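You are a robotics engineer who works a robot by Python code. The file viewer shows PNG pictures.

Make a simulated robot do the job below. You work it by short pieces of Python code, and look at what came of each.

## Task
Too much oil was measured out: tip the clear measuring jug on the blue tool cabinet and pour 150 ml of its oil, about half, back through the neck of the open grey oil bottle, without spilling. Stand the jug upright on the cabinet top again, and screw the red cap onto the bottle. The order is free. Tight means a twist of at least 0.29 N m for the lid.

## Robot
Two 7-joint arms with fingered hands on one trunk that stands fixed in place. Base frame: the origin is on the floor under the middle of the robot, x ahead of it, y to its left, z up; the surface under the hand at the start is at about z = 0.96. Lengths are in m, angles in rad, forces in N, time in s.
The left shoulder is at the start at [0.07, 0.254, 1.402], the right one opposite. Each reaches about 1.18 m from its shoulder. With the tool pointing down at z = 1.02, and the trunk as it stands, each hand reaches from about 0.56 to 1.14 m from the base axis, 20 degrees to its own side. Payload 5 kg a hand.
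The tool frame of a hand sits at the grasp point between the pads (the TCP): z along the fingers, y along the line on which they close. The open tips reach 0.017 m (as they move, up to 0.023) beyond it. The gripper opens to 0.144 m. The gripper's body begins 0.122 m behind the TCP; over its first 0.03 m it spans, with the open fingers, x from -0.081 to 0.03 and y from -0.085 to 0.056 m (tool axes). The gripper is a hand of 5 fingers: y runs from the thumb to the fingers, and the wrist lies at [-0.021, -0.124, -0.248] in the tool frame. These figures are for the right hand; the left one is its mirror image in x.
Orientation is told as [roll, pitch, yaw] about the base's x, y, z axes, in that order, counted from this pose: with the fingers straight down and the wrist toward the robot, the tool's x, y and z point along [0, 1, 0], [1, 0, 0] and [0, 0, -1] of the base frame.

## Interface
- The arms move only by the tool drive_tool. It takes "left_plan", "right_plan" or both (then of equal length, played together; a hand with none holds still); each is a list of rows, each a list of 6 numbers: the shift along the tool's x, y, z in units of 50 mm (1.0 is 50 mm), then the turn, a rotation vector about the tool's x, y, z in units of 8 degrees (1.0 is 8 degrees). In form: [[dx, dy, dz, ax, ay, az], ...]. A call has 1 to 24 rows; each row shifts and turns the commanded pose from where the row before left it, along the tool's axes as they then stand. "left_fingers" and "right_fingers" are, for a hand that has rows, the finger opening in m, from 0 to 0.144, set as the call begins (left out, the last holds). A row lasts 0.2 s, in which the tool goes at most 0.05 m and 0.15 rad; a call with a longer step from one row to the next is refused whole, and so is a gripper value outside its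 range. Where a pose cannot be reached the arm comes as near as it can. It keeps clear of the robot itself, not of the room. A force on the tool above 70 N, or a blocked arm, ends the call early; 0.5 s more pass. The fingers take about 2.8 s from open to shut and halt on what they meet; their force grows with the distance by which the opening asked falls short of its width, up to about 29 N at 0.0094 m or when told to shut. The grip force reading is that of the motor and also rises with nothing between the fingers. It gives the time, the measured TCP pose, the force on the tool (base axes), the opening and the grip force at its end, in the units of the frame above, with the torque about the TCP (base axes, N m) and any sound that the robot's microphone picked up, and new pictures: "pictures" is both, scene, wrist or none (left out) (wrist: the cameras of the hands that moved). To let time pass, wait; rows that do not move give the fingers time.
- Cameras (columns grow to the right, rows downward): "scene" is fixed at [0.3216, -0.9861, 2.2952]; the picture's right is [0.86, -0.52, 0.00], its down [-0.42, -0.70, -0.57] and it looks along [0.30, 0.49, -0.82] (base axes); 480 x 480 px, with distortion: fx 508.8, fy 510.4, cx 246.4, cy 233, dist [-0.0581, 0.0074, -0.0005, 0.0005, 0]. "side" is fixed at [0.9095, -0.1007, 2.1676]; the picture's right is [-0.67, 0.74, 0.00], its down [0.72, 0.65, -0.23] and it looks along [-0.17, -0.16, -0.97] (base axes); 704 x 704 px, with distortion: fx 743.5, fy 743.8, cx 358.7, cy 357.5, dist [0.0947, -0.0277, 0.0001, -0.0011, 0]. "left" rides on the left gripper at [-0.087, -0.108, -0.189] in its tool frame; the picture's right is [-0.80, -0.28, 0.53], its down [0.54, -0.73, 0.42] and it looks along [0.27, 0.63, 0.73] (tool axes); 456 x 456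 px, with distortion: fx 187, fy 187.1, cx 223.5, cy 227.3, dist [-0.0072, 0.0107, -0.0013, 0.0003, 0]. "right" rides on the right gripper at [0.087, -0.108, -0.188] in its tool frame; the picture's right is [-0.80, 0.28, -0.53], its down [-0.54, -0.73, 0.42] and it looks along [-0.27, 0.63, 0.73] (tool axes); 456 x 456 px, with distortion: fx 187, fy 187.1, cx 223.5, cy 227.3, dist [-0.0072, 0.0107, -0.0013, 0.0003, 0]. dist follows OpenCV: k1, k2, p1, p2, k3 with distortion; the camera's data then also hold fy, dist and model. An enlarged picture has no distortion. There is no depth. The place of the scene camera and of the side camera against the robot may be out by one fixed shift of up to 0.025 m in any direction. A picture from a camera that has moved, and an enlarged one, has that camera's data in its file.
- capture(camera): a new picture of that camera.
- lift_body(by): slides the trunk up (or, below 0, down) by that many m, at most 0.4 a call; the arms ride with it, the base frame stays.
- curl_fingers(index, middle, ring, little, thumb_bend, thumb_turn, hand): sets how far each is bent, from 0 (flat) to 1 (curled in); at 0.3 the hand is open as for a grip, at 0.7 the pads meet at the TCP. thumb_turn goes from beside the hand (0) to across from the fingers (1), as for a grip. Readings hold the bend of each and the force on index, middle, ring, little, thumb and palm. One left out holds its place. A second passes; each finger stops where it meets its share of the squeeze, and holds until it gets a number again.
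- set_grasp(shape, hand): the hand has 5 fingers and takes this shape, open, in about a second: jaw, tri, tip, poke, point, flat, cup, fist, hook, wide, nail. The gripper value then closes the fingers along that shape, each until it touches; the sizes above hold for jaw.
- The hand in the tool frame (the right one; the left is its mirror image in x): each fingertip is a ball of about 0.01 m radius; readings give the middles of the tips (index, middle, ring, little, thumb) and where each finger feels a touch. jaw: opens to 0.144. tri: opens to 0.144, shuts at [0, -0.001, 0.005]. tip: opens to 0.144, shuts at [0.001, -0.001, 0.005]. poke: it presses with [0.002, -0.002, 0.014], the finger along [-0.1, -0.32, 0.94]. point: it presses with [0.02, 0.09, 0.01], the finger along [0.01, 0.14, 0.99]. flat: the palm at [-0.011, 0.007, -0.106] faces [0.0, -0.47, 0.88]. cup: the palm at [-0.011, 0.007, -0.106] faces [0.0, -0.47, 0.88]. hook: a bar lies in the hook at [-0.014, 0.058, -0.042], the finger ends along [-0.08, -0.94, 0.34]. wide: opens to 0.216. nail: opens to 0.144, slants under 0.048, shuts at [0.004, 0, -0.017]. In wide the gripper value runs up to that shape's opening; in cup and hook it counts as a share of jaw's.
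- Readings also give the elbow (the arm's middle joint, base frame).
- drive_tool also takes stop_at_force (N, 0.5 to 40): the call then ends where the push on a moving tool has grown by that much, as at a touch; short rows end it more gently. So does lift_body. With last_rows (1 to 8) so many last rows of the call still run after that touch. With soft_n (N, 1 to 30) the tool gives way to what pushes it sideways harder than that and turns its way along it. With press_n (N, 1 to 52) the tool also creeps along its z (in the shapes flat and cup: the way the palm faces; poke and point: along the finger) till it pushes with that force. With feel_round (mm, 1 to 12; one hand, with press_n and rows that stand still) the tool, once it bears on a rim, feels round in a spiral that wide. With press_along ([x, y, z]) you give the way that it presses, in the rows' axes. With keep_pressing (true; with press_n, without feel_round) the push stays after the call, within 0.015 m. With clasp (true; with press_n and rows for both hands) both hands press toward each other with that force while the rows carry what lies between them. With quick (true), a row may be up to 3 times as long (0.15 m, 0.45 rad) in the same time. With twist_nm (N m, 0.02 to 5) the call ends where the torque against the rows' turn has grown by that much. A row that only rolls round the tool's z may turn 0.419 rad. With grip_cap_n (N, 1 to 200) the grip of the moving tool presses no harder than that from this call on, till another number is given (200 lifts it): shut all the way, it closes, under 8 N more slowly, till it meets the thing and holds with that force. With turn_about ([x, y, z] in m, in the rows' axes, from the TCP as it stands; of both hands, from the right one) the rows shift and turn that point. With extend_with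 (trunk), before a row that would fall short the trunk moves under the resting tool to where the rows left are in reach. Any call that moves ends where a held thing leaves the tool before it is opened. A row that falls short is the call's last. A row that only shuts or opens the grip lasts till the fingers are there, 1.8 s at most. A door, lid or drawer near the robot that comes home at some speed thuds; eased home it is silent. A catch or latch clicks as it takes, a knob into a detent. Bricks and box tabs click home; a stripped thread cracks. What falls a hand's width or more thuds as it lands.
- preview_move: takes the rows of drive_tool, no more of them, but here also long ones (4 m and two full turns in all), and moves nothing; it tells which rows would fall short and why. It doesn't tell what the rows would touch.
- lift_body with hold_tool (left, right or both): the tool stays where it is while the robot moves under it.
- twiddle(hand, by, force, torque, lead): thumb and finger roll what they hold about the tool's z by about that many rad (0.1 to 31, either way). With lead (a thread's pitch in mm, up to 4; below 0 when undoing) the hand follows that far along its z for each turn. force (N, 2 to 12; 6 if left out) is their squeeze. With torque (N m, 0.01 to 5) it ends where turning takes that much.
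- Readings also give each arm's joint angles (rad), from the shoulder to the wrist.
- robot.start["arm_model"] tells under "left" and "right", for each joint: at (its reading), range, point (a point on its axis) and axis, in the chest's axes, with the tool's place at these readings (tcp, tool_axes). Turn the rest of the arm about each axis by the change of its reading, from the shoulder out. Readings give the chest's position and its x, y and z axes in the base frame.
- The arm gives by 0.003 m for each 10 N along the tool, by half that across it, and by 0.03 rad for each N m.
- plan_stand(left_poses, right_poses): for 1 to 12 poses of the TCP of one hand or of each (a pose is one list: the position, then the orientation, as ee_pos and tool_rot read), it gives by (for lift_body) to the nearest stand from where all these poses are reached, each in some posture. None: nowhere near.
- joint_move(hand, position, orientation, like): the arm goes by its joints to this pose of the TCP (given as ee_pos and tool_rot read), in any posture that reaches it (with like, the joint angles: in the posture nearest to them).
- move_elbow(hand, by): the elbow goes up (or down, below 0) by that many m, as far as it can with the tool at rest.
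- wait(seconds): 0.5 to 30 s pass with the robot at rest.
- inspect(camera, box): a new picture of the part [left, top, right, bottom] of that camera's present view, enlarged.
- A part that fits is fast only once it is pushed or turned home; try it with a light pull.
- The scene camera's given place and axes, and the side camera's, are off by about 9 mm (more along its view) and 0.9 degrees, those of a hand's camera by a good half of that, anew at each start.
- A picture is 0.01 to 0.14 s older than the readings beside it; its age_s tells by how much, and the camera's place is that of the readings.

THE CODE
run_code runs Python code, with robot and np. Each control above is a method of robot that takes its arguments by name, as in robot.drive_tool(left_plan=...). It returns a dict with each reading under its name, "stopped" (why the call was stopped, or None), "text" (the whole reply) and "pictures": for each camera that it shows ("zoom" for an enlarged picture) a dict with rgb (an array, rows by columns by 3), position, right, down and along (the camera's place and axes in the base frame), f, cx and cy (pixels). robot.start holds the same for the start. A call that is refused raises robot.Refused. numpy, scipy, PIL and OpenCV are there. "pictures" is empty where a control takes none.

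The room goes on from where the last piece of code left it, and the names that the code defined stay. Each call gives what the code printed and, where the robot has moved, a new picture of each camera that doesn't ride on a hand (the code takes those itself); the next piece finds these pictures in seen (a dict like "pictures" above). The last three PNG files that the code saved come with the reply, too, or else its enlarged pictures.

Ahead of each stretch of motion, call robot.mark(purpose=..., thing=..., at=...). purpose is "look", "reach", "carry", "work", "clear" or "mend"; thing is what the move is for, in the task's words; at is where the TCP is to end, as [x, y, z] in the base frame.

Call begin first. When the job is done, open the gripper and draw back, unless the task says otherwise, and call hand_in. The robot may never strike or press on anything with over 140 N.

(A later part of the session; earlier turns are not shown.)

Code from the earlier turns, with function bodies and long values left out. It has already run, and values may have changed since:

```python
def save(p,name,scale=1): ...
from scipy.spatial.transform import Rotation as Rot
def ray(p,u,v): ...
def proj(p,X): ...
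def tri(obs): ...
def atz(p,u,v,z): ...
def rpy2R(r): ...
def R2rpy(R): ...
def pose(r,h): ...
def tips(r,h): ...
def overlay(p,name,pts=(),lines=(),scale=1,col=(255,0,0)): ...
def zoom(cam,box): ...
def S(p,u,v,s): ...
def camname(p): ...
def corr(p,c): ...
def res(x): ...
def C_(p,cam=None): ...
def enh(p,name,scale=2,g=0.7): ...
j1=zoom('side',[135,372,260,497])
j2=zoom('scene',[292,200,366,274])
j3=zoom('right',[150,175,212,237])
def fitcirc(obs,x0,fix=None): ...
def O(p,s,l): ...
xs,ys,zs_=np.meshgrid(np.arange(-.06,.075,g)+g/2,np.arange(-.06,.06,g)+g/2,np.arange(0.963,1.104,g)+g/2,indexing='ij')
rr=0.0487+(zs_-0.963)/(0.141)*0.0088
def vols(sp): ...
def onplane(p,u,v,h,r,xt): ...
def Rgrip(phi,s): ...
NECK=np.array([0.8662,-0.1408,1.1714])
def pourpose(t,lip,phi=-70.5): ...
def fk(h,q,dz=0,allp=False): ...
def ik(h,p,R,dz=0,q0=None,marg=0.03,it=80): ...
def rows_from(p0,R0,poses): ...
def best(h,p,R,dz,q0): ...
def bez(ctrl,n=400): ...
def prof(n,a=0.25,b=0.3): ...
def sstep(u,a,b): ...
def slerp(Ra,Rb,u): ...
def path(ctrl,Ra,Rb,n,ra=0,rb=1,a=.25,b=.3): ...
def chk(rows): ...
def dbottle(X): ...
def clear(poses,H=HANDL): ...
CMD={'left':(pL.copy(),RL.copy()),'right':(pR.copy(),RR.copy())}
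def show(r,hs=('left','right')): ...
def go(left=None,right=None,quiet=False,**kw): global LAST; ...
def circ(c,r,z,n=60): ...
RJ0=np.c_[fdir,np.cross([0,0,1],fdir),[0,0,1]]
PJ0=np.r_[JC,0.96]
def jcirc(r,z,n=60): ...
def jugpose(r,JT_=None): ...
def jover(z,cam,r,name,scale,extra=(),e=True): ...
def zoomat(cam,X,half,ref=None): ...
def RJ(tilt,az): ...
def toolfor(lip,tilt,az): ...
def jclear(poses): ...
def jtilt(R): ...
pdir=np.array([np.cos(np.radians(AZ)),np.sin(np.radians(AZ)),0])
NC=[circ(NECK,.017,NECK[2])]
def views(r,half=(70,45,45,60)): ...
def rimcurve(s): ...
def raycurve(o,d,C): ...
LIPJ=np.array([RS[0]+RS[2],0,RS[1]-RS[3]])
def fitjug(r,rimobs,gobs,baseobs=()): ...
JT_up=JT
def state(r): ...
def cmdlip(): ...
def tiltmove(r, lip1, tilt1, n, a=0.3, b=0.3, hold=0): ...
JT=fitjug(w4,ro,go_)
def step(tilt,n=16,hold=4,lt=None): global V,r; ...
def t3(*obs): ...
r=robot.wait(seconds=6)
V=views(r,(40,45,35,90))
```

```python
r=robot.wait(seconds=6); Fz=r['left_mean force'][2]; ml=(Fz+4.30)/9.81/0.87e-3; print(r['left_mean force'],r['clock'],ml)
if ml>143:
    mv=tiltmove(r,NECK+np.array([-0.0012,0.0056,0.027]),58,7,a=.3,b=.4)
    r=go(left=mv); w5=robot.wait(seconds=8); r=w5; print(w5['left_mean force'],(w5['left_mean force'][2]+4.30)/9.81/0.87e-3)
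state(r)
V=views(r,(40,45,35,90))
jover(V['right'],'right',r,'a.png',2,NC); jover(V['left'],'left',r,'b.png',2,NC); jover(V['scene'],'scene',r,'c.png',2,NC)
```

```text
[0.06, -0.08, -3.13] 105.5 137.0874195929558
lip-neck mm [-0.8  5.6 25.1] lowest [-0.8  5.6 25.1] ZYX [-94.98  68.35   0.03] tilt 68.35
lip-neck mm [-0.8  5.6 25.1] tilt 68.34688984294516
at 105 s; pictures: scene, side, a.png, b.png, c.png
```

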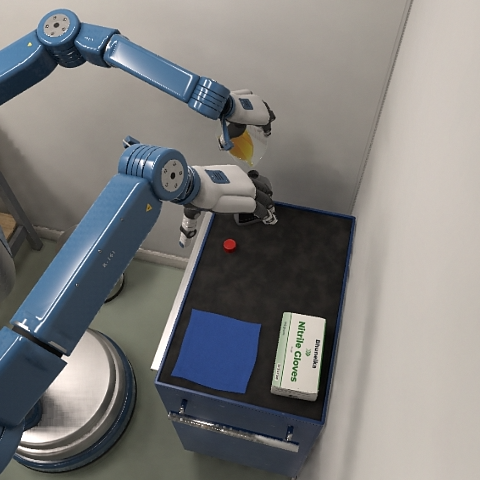

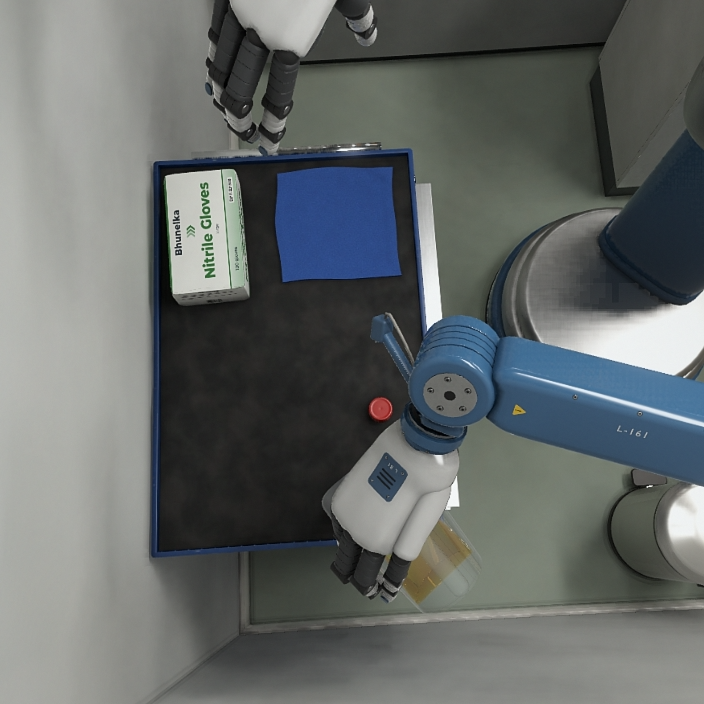

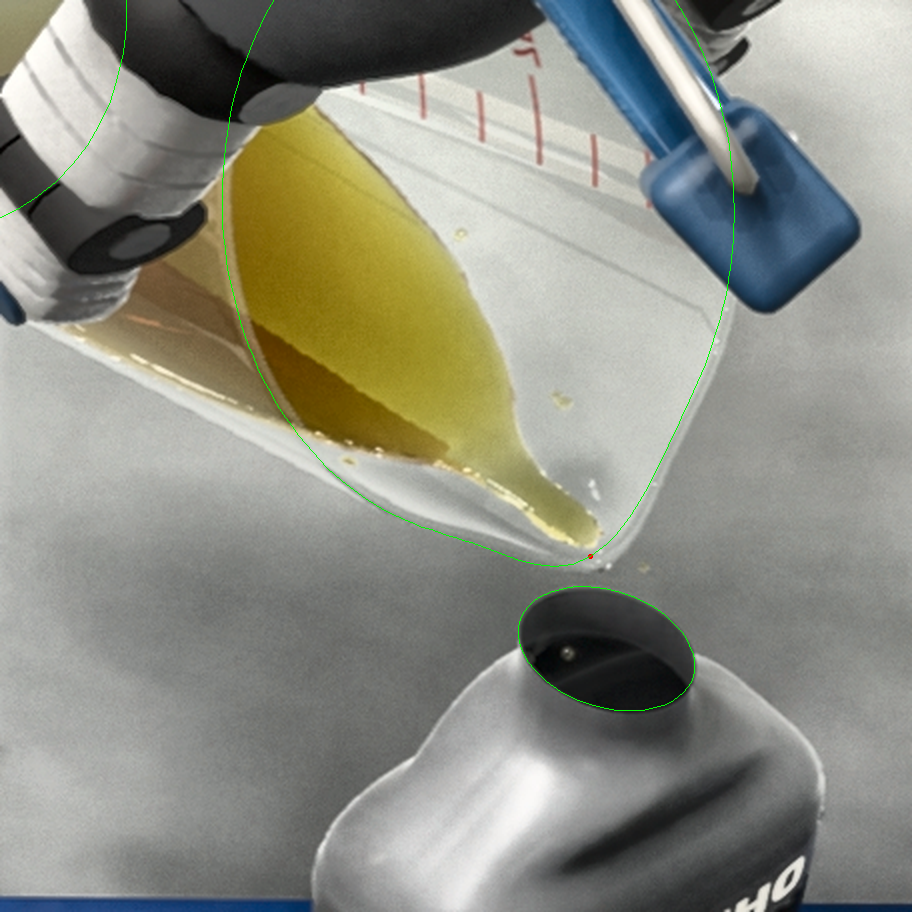

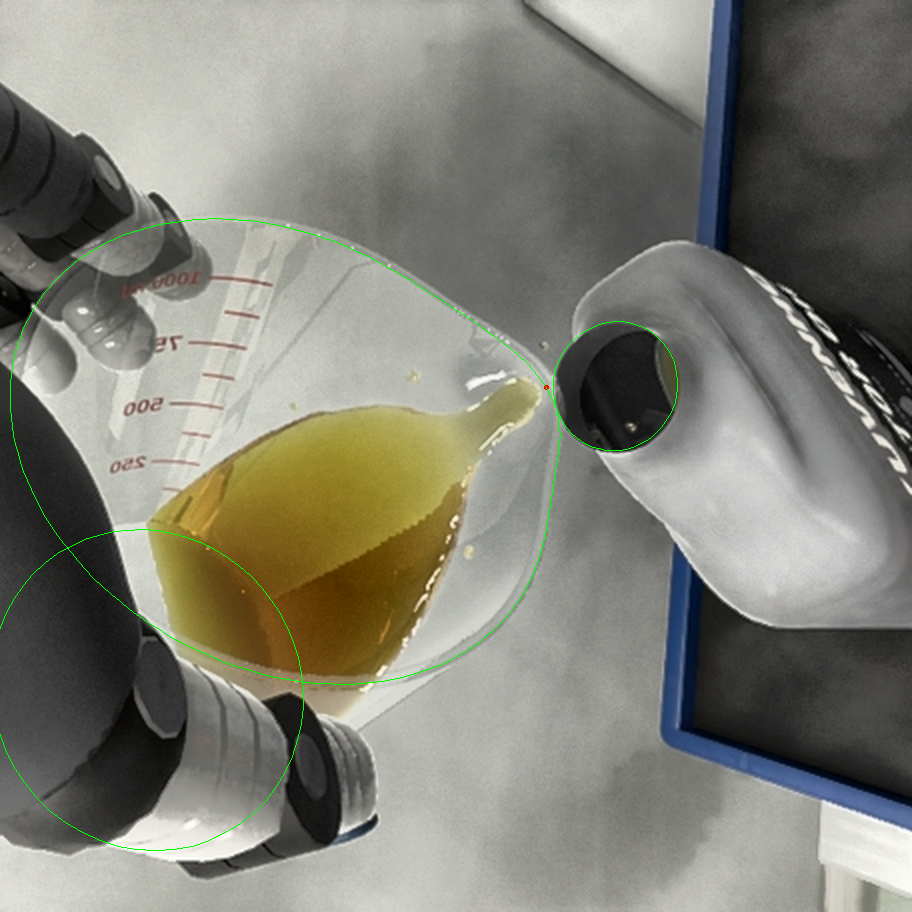

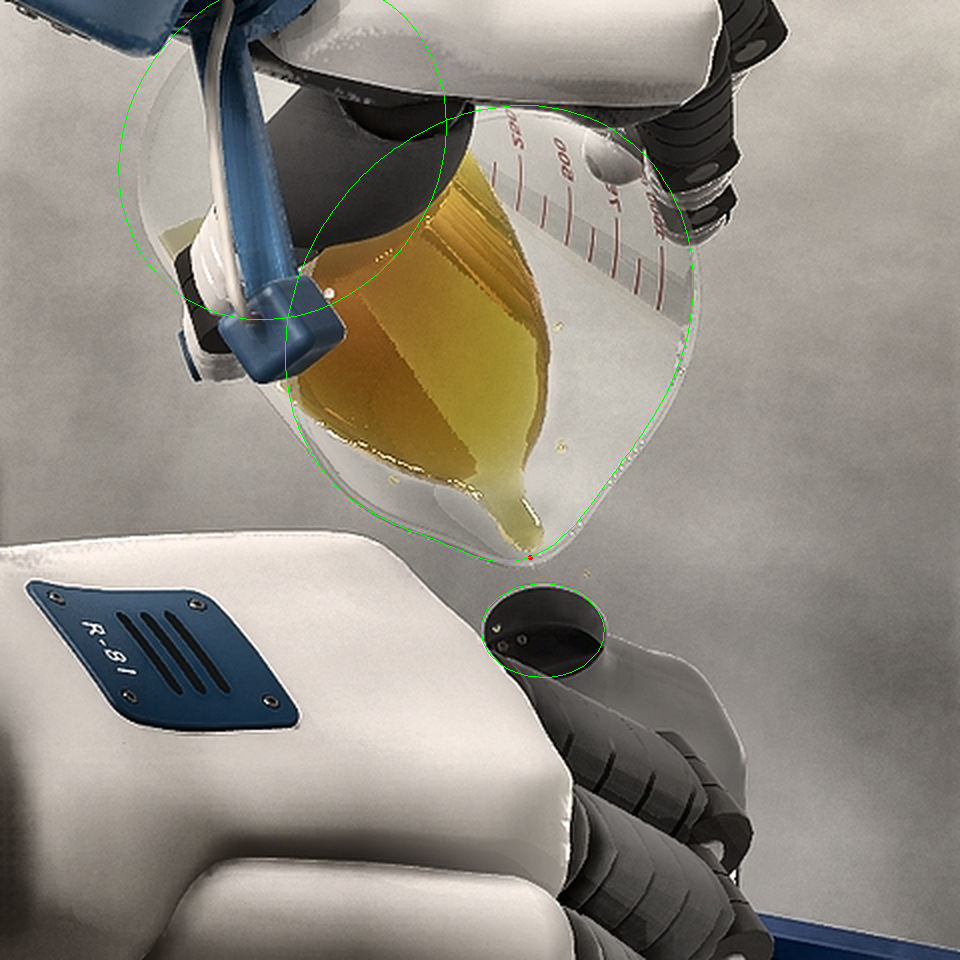

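```python
ro=O(V['right'],2,[(720,350),(680,440),(640,530),(612,563),(585,570),(540,560),(450,530),(370,497),(300,432),(250,330),(230,230)])+O(V['left'],2,[(220,215),(320,229),(420,280),(510,340),(550,372),(562,410),(555,480),(540,570),(490,645),(420,678),(340,689),(250,678)])+O(V['scene'],2,[(700,290),(685,370),(640,450),(580,530),(550,558),(520,565),(480,556),(400,528),(330,475),(295,400)])
go_=list(zip(O(V['left'],2,[(211,277),(272,285),(225,312),(259,318),(189,342),(247,348),(203,375),(235,379),(170,403),(224,408),(181,433),(211,437)]),range(12)))+list(zip(O(V['right'],2,[(594,135),(595,187),(531,75),(540,164),(480,92),(483,142)]),range(2,8)))+list(zip(O(V['scene'],2,[(664,250),(660,311),(639,258),(636,294),(619,217),(613,278),(594,227),(590,262),(572,187),(567,246),(546,195),(542,228)]),range(12)))
bo=O(V['scene'],2,[(137,150),(142,110),(140,200),(160,255)])
JT_fit=fitjug(r,ro,go_,bo)
pj,Rj=jugpose(r,JT_fit); print('tilt',np.degrees(np.arccos(Rj[2,2])),Rot.from_matrix(Rj).as_euler('ZYX',degrees=True),(pj+Rj@LIPJ-NECK)*1e3)
def wallhit(o,d,which):
    o=Rj.T@(o-pj); d=Rj.T@d; k=0.0088/0.141; r0=0.0487-0.003*k
    A=d[0]**2+d[1]**2-(k*d[2])**2; B=2*(o[0]*d[0]+o[1]*d[1]-k*d[2]*(r0+k*o[2])); Cq=o[0]**2+o[1]**2-(r0+k*o[2])**2
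    D=B*B-4*A*Cq
    if D<0: return None
    return o+d*(-B+which*np.sqrt(D))/(2*A)
def levels(obs):
    out=[]
    for (p,u,v),w in obs:
        X=wallhit(*ray(C_(p),u,v),w)
        if X is not None: out.append(np.r_[X,(pj+Rj@X)[2]])
    return np.array(out)
obs=[(o,1) for o in O(V['left'],2,[(148,523),(180,495),(230,452),(280,424),(330,410),(380,406)])+O(V['right'],2,[(320,108),(380,170),(440,245),(485,320)])+O(V['scene'],2,[(472,150),(510,220),(540,295),(550,360)])]
Lv=levels(obs); print(Lv)
Xv,Yv,Zv=xs[np.hypot(xs,ys)<rr],ys[np.hypot(xs,ys)<rr],zs_[np.hypot(xs,ys)<rr]-0.96
hv=pj[2]+Rj[2,0]*Xv+Rj[2,1]*Yv+Rj[2,2]*Zv
for z in (np.median(Lv[:,3]),(pj+Rj@LIPJ)[2]+0.002): print(z,(hv<z).sum()*1e-3)
w6=robot.wait(seconds=12); print(w6['left_mean force'],w6['right_mean force'])
```

```text
shift mm [1.5 1.6 0.1] rot deg [ 1.31 -1.52 -1.39] rms mm 0.61
tilt 66.82004979193701 [-98.5682  66.8056  -1.9671] [-1.8617  3.6965 25.292 ]
[[0.0063 0.0481 0.     1.2012]
 [0.0142 0.0476 0.0188 1.2014]
 [0.0244 0.0454 0.0481 1.2035]
 [0.034  0.0405 0.0701 1.2035]
 [0.0425 0.0332 0.0871 1.2024]
 [0.0495 0.0237 0.1017 1.2019]
 [0.0232 0.0457 0.0435 1.2028]
 [0.03   0.0427 0.0594 1.2028]
 [0.0382 0.0372 0.0773 1.2024]
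 [0.046  0.0291 0.0941 1.202 ]
 [0.0084 0.0485 0.011  1.2036]
 [0.0203 0.0467 0.0384 1.2035]
 [0.032  0.0418 0.0668 1.2039]
 [0.0419 0.0341 0.0879 1.2033]]
1.202837633185253 153.46
1.1986920233780922 116.767
[-0.04, 0.06, -3.07] [-0.09, 0.02, 0.06]
at 117 s; pictures: scene, side
```

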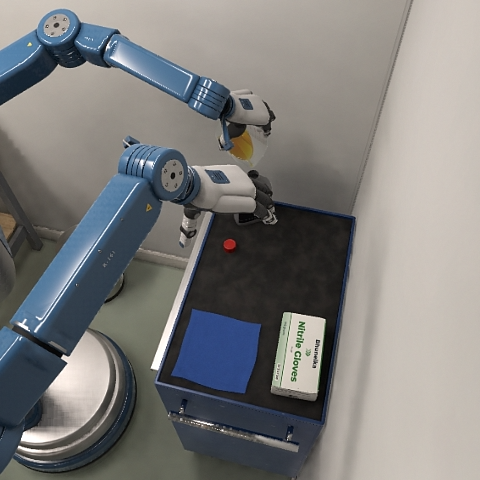

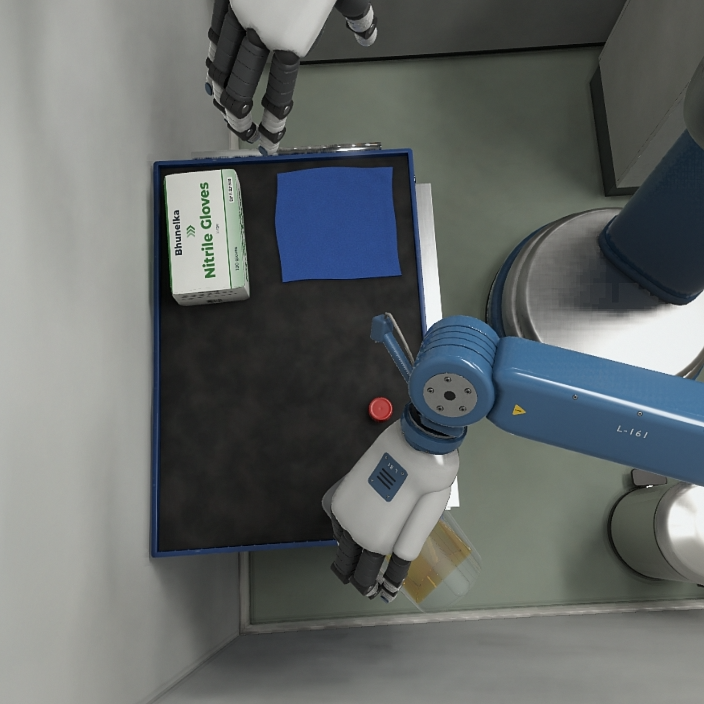

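```python
r=w6
p,R=CMD['left']; t,Q=JT; lt=t+Q@LIPJ; lipc=p+R@lt; ax=np.cross([0,0,1],pdir)
mv=[]
for u in prof(5):
    Ru=Rot.from_rotvec(ax*np.radians(0.65)*u).as_matrix()@R; mv.append((lipc+u*np.array([0,0.001,0])-Ru@lt,Ru))
r=go(left=mv,quiet=True); state(r)
Vs=zoomat('right',NECK+[0,0.02,0.025],35)
wa=robot.wait(seconds=4); wb=robot.wait(seconds=8); r=wb
print(wa['left_mean force'],wb['left_mean force'],(wb['left_mean force'][2]+4.30)/9.81/0.87e-3); state(r)
V=views(r,(40,45,35,90))
jover(Vs,'right',r,'a.png',2,NC); jover(V['left'],'left',r,'b.png',2,NC); jover(V['right'],'right',r,'c.png',2,NC)
```

```text
lip-neck mm [-1.9  8.8 24. ] lowest [-1.6  8.7 24. ] ZYX [-95.34  69.09  -0.46] tilt 69.09
[-0.01, -0.03, -3.11] [0.02, 0.03, -2.95] 158.17779183802588
lip-neck mm [-1.9  8.6 23.7] lowest [-1.6  8.6 23.7] ZYX [-95.43  69.15  -0.62] tilt 69.15
lip-neck mm [-1.9  8.6 23.7] tilt 69.14784810689554
at 131 s; pictures: scene, side, a.png, b.png, c.png
```

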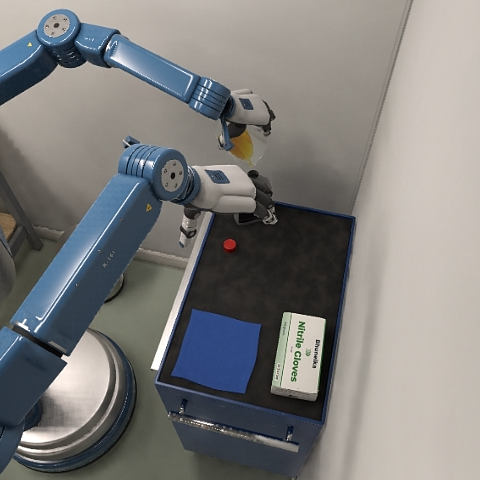

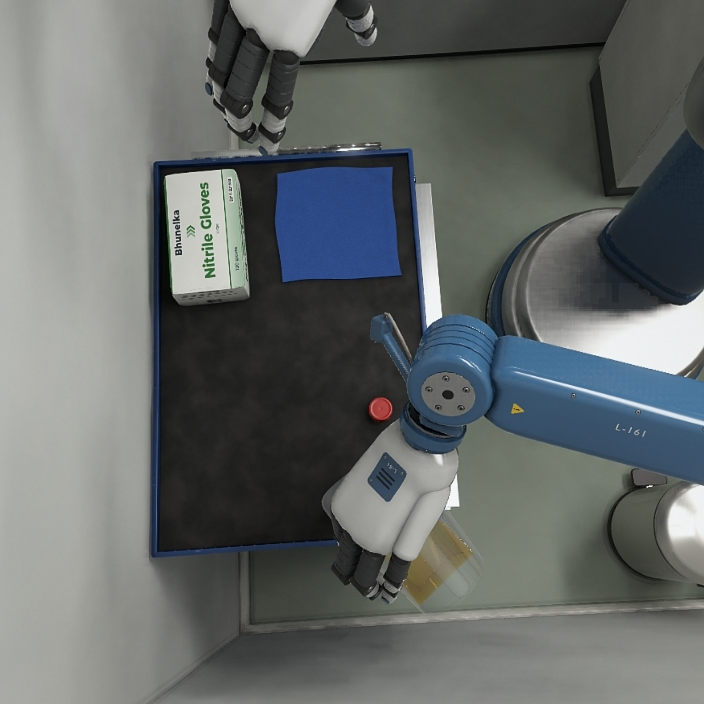

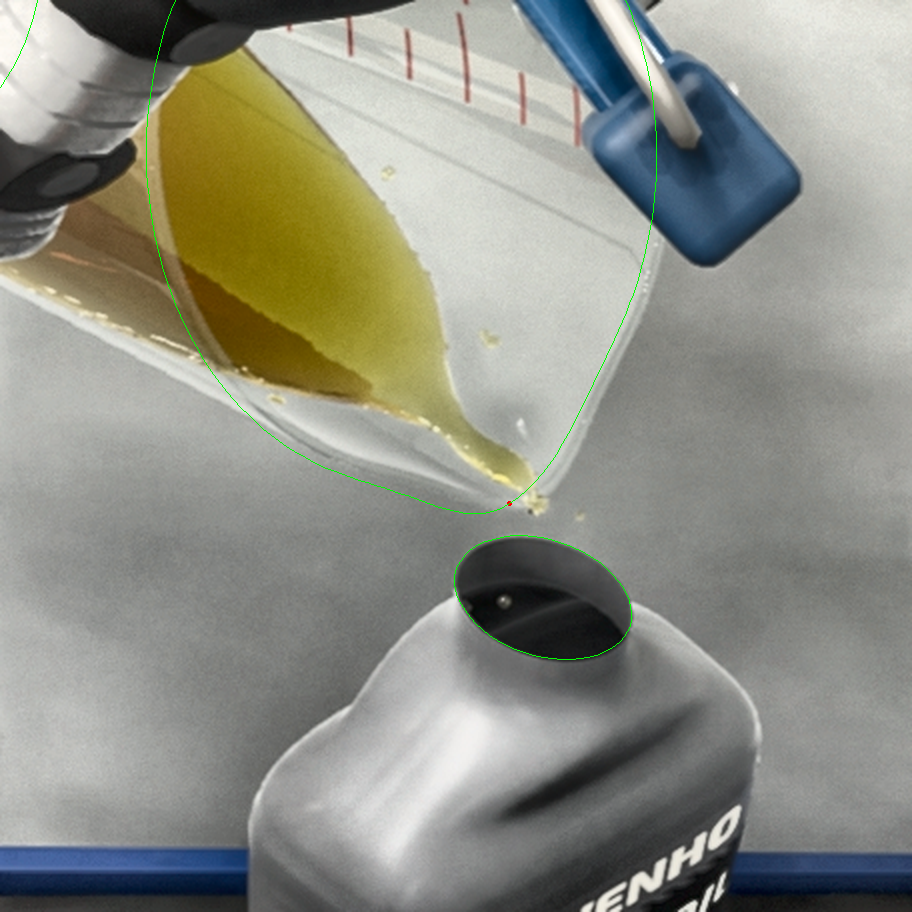

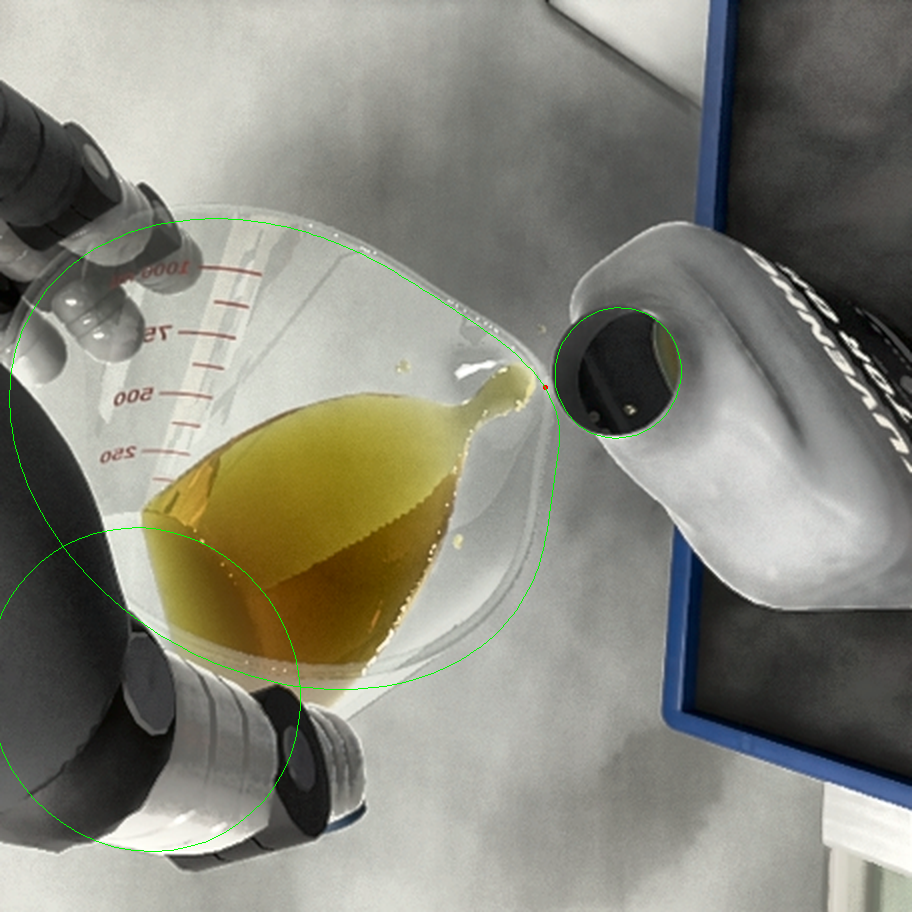

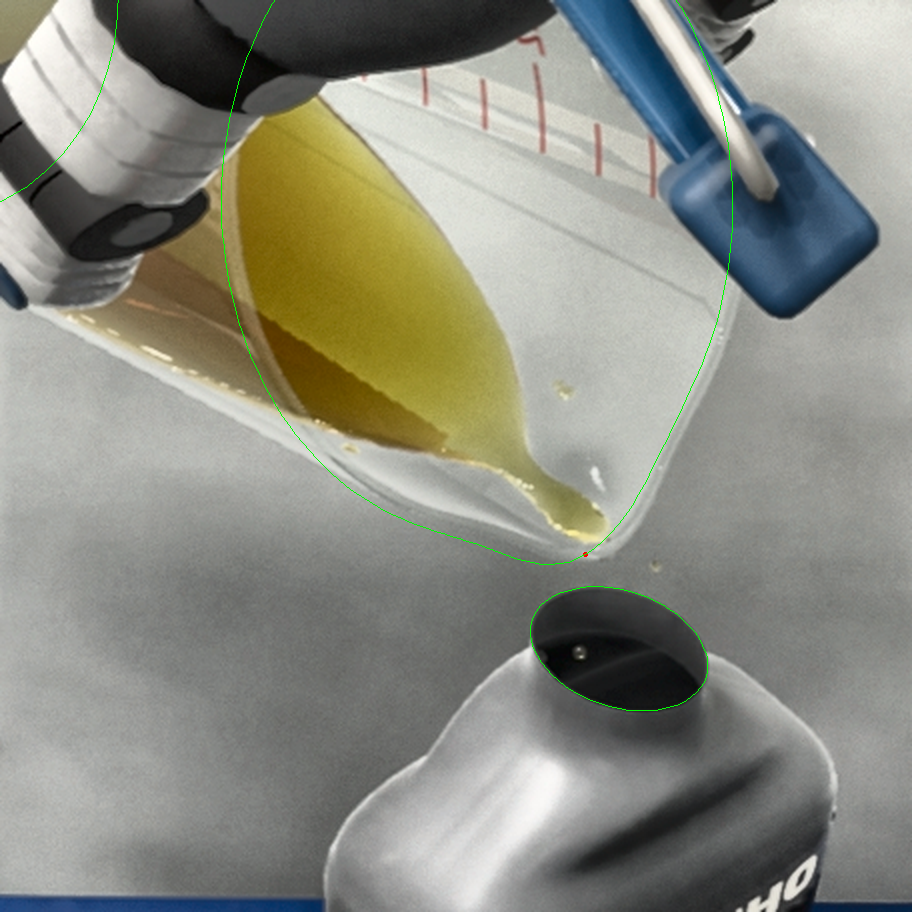

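```python
JT=JT_fit
p0,R0_=CMD['left']
mvA=tiltmove(r,NECK+np.array([-0.001,0.005,0.048]),42,8,a=.35,b=.3)
# upright goal from the mean of the upright and the tipped grip
tU,QU=JT_up; tT,QT=JT; QM=slerp(QU,QT,0.5); gp=np.array([0,0,0.11])
tM=0.5*((tU+QU@gp)+(tT+QT@gp))-QM@gp; JT_mid=(tM,QM)
print('in-hand change deg',np.degrees(Rot.from_matrix(QU.T@QT).as_rotvec()))
JGOAL=np.array([0.968,-0.381,0.96])
def toolforbase(pj,az,JT_):
    t,Q=JT_; R=RJ(0,az)@Q.T; return np.array(pj)-R@t,R
Ph,Rh=toolforbase(JGOAL+[0,0,0.035],-70.5,JT_mid); print(Ph,R2rpy(Rh))
pa,Ra=mvA[-1]
mvB=path([pa,[0.882,-0.05,1.39],[0.92,-0.22,1.38],[0.963,-0.375,1.37],Ph],Ra,Rh,24,0.0,0.7,a=.2,b=.35)
print(chk(rows_from(p0,R0_,mvA)),chk(rows_from(pa,Ra,mvB))); print(jclear(mvA)); print(jclear(mvB)); print(clear(mvB)); print(np.round([jtilt(R) for p,R in mvB]))
print(robot.preview_move(left_plan=rows_from(p0,R0_,mvA[3::4]+mvB[1::2]))['text'])
```

```text
in-hand change deg [ 1.9155 -8.1766 -2.0338]
[ 0.9685 -0.3725  1.1058] [-0.9038  0.0155  0.3383]
(8, np.float64(0.0043), np.float64(0.082)) (24, np.float64(0.032), np.float64(0.11))
[0.023 0.026 0.029 0.032 0.035 0.036 0.036 0.036]
[0.039 0.045 0.056 0.065 0.065 0.055 0.058 0.068 0.08  0.083 0.092 0.096 0.091 0.093 0.095 0.098 0.105 0.11  0.112 0.113 0.114 0.114 0.114 0.114]
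[0.107 0.115 0.127 0.142 0.153 0.162 0.168 0.173 0.179 0.186 0.178 0.167 0.151 0.132 0.113 0.095 0.078 0.063 0.054 0.047 0.042 0.039 0.038 0.038]
[42. 42. 41. 40. 37. 32. 27. 22. 16. 11.  6.  2.  2.  4.  4.  4.  4.  4.  4.  4.  4.  4.  4.  4.]
every row is in reach
left fingertips at the last pose, as now bent (base frame): [[1.04, -0.358, 1.109], [1.026, -0.347, 1.09], [1.022, -0.328, 1.077], [1.013, -0.301, 1.072], [0.909, -0.397, 1.106]]
at 131 s; pictures: scene, side
```

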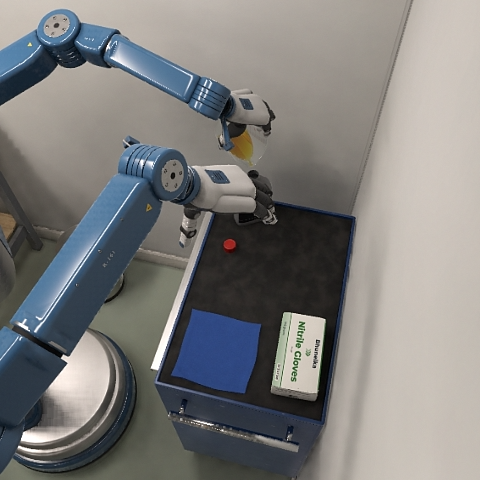

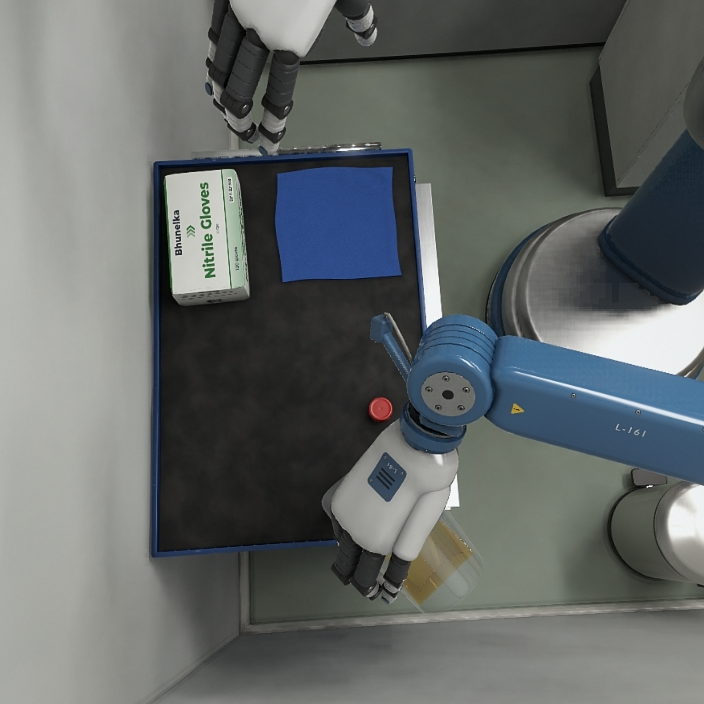

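```python
r=go(left=mvA,quiet=True); show(r,['left'])
assert not r['stopped']
robot.mark(purpose='carry',thing='clear measuring jug',at=[float(x) for x in Ph-[0,0,0.035]])
r=go(left=mvB)
JT=JT_mid
w7=robot.wait(seconds=6); r=w7; print(r['left_mean force'],r['left_touch'],r['left_finger forces'])
pj,Rj=jugpose(r); cj=pj+Rj@[0.005,0,0.08]
m1=zoomat('side',cj,66); m2=zoomat('scene',cj,40); m3=zoomat('right',cj,35)
jover(m1,'side',r,'a.png',1.3); jover(m2,'scene',r,'b.png',2); jover(m3,'right',r,'c.png',2)
```

```text
left pos [ 0.8756 -0.056   1.2519] err mm [ 0.3 -0.3  2.1] rot err deg [-0.29  0.06 -0.  ]
   F [-0.1, 0.5, -3.1] T [-0.12, 0.06, 0.0] w 0.116 grip 28.8 ff [12.4, 10.8, 0.0, 0.0, 22.3, 0.0] q [1.761, 0.321, -1.632, 1.415, 1.22, -1.208, 1.162]
stopped: None clock 133.1
left pos [ 0.9666 -0.3707  1.1079] err mm [-1.9  1.8  2.1] rot err deg [ 0.24 -0.01  0.04]
   F [0.5, 0.1, -3.2] T [0.03, -0.02, 0.01] w 0.1156 grip 28.8 ff [10.5, 11.4, 0.0, 0.0, 21.4, 0.0] q [1.372, -0.195, -1.593, 0.785, 0.595, -0.63, 2.135]
stopped: None clock 138.6
[-0.12, 0.1, -3.05] [[-0.0115, 0.0566, -0.0275], [0.015, 0.0561, 0.007], None, None, [-0.0014, -0.0548, 0.0058]] [10.0, 11.2, 0.0, 0.0, 20.8, 0.1]
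at 145 s; pictures: scene, side, a.png, b.png, c.png
```

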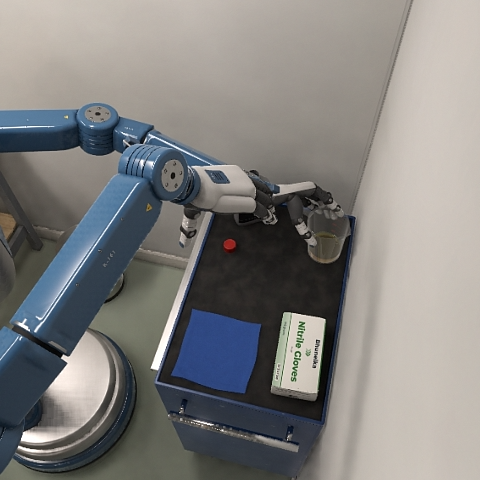

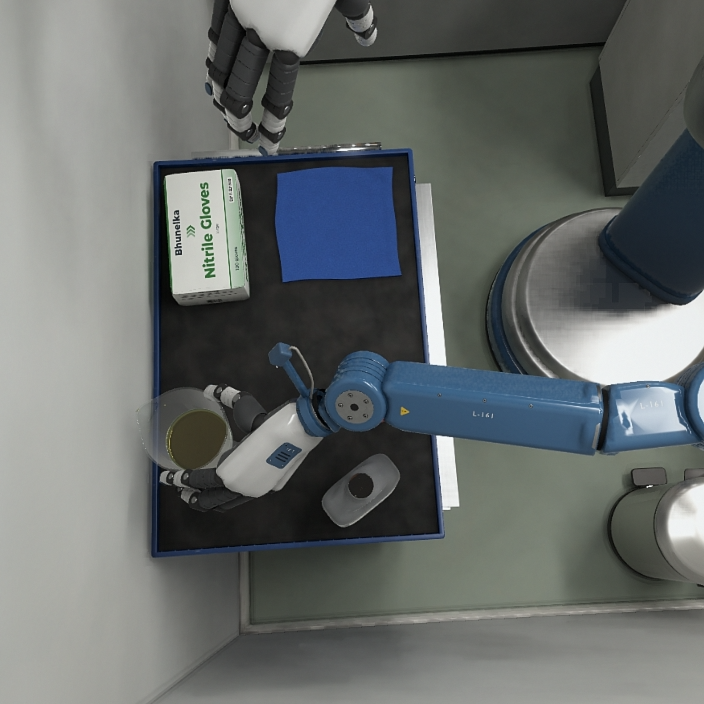

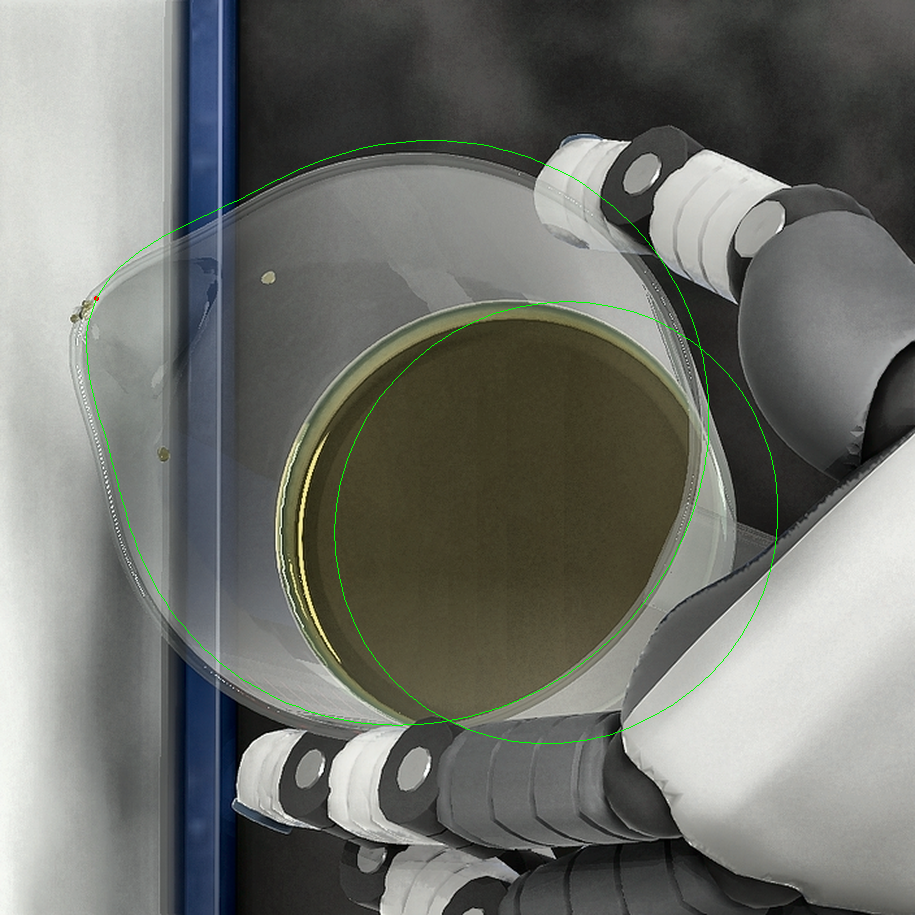

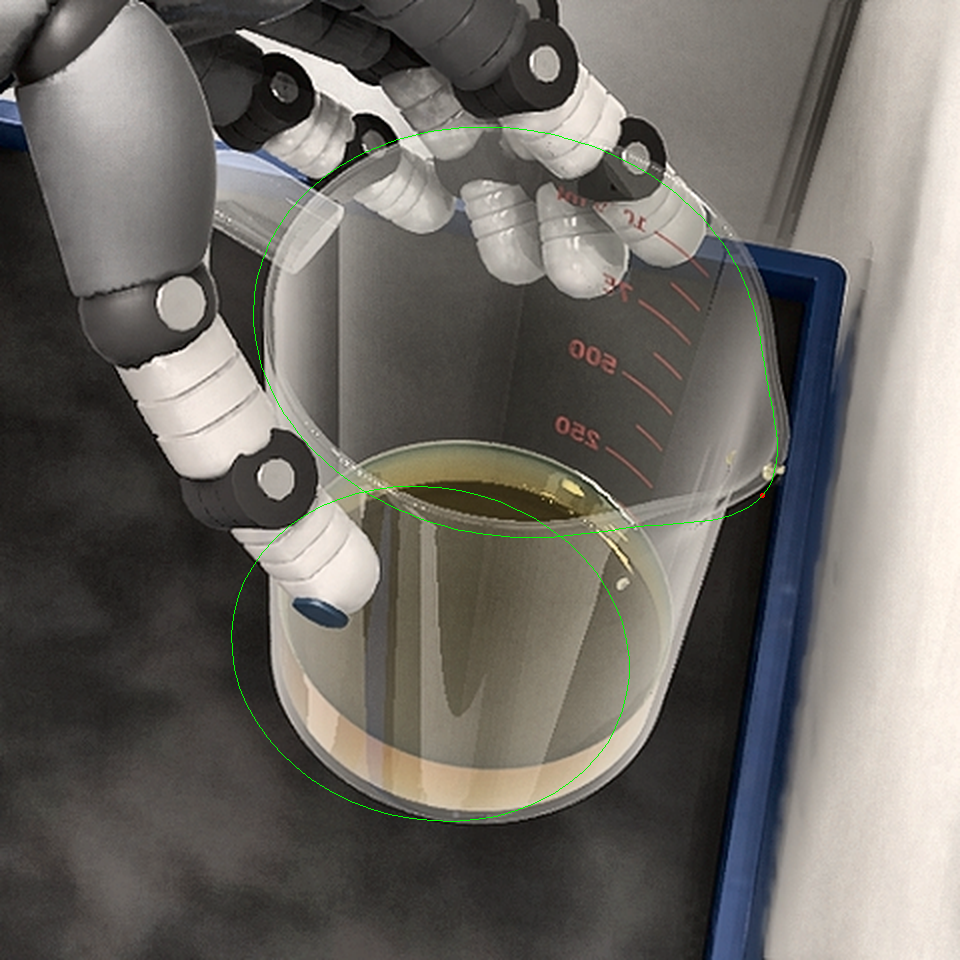

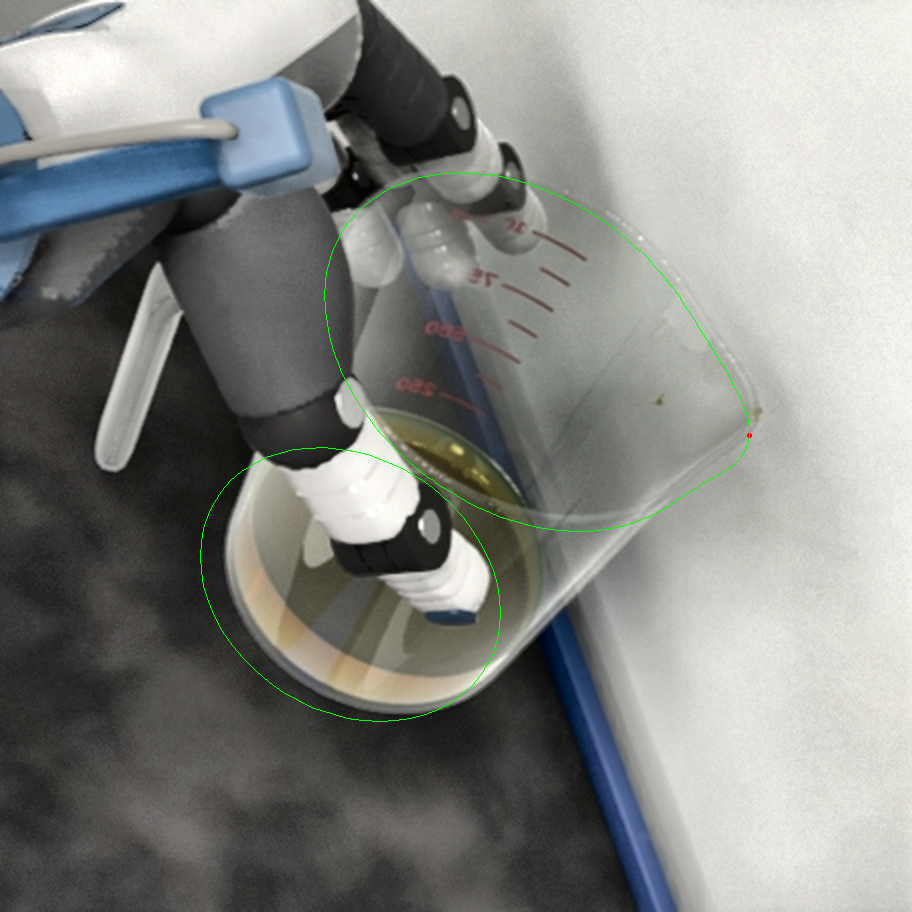

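```python
ro=O(m1,1.3,[(420,153),(320,167),(220,219),(130,268),(85,302),(70,345),(80,410),(105,510),(145,605),(200,675),(290,718),(520,174),(620,240),(690,350),(702,450),(670,570),(600,660),(500,715)])+O(m2,2,[(262,330),(290,225),(345,165),(680,183),(740,250),(775,350),(790,440),(775,475),(720,503),(640,519),(530,526),(430,512),(340,468),(280,400)])+O(m3,2,[(570,193),(640,238),(700,305),(745,370),(760,410),(740,445),(680,492),(590,523),(520,518),(430,470)])
go_=list(zip(O(m2,2,[(655,231),(709,275),(672,283),(699,310),(639,298),(691,344),(654,351),(682,379),(622,372),(672,414),(636,425),(663,450)]),range(12)))+list(zip(O(m3,2,[(533,232),(587,260),(541,268),(570,286),(502,284),(553,311),(509,321),(537,337),(472,338),(520,363)]),range(10)))
bo=O(m2,2,[(272,670),(295,735),(370,800),(480,824),(580,797),(650,730)])+O(m3,2,[(225,555),(245,625),(310,685),(400,712),(470,697)])+O(m1,1.3,[(735,520),(722,450)])
JT=fitjug(r,ro,go_,bo); pj,Rj=jugpose(r); print(pj,Rot.from_matrix(Rj).as_euler('ZYX',degrees=True))
obs=[(o,1) for o in O(m1,1.3,[(500,300),(400,325),(320,395),(277,520),(300,630),(370,705),(600,326),(670,378)])+O(m2,2,[(460,440),(380,457),(540,455),(610,495),(660,570)])+O(m3,2,[(390,408),(450,427),(510,475),(540,550)])]+[(o,-1) for o in O(m2,2,[(490,769),(400,751),(330,706),(590,748)])+O(m3,2,[(430,677),(350,650),(280,590)])]
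Lv=levels(obs); print(Lv[:,3]-pj[2])
hv=pj[2]+Rj[2,0]*Xv+Rj[2,1]*Yv+Rj[2,2]*Zv; print('now',(hv<np.median(Lv[:,3])).sum()*1e-3)
pj_,Rj_=pj,Rj; pj,Rj=PJ0,RJ0
L0_=levels([(o,1) for o in O(j1,1.5,[(540,311),(400,348),(290,455),(252,590),(290,725),(400,820),(680,356)])+O(j2,2,[(400,461),(300,489),(520,492),(620,575)])+O(j3,2,[(385,422),(500,460),(590,580)])]+[(o,-1) for o in O(j2,2,[(300,790),(480,832)])+O(j3,2,[(480,730)])])
print(L0_[:,3]-0.96); zz=np.median(L0_[:,3])-0.96; print('start',np.pi*((0.0487+(zz-.003)/2*0.0624)**2)*(zz-.003)*1e6)
pj,Rj=pj_,Rj_
```

```text
shift mm [ 2.3  3.8 -0.6] rot deg [ 0.91 -3.06  0.55] rms mm 0.44
[ 0.9741 -0.3847  0.9967] [-69.9456  -2.8483   0.9873]
[0.0214 0.0243 0.0244 0.0234 0.0245 0.0206 0.0108 0.0029 0.0245 0.0232 0.0243 0.0242 0.0213 0.0259 0.0265 0.0266 0.0221 0.0264 0.026  0.0258 0.0258
 0.0274 0.0306 0.0297]
now 164.671
[0.0392 0.04   0.0413 0.0416 0.0392 0.0264 0.0302 0.0426 0.0434 0.039  0.0387 0.0428 0.0407 0.041  0.0365 0.0391 0.0435]
start 288.72116534848124
at 145 s; pictures: none, as the robot has not moved
```

```python
G2=zoom('left',[140,170,310,340]); G2['cam']='left'
G2z=zoom('left',[180,235,256,311]); G2z['cam']='left'
enh(G2,'a.png',2); save(G2z,'b.png',2)
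s2=zoomat('scene',pj+Rj@[0,0,0.03],24); save(s2,'c.png',2)
```

```text
at 145 s; pictures: a.png, b.png, c.png
```

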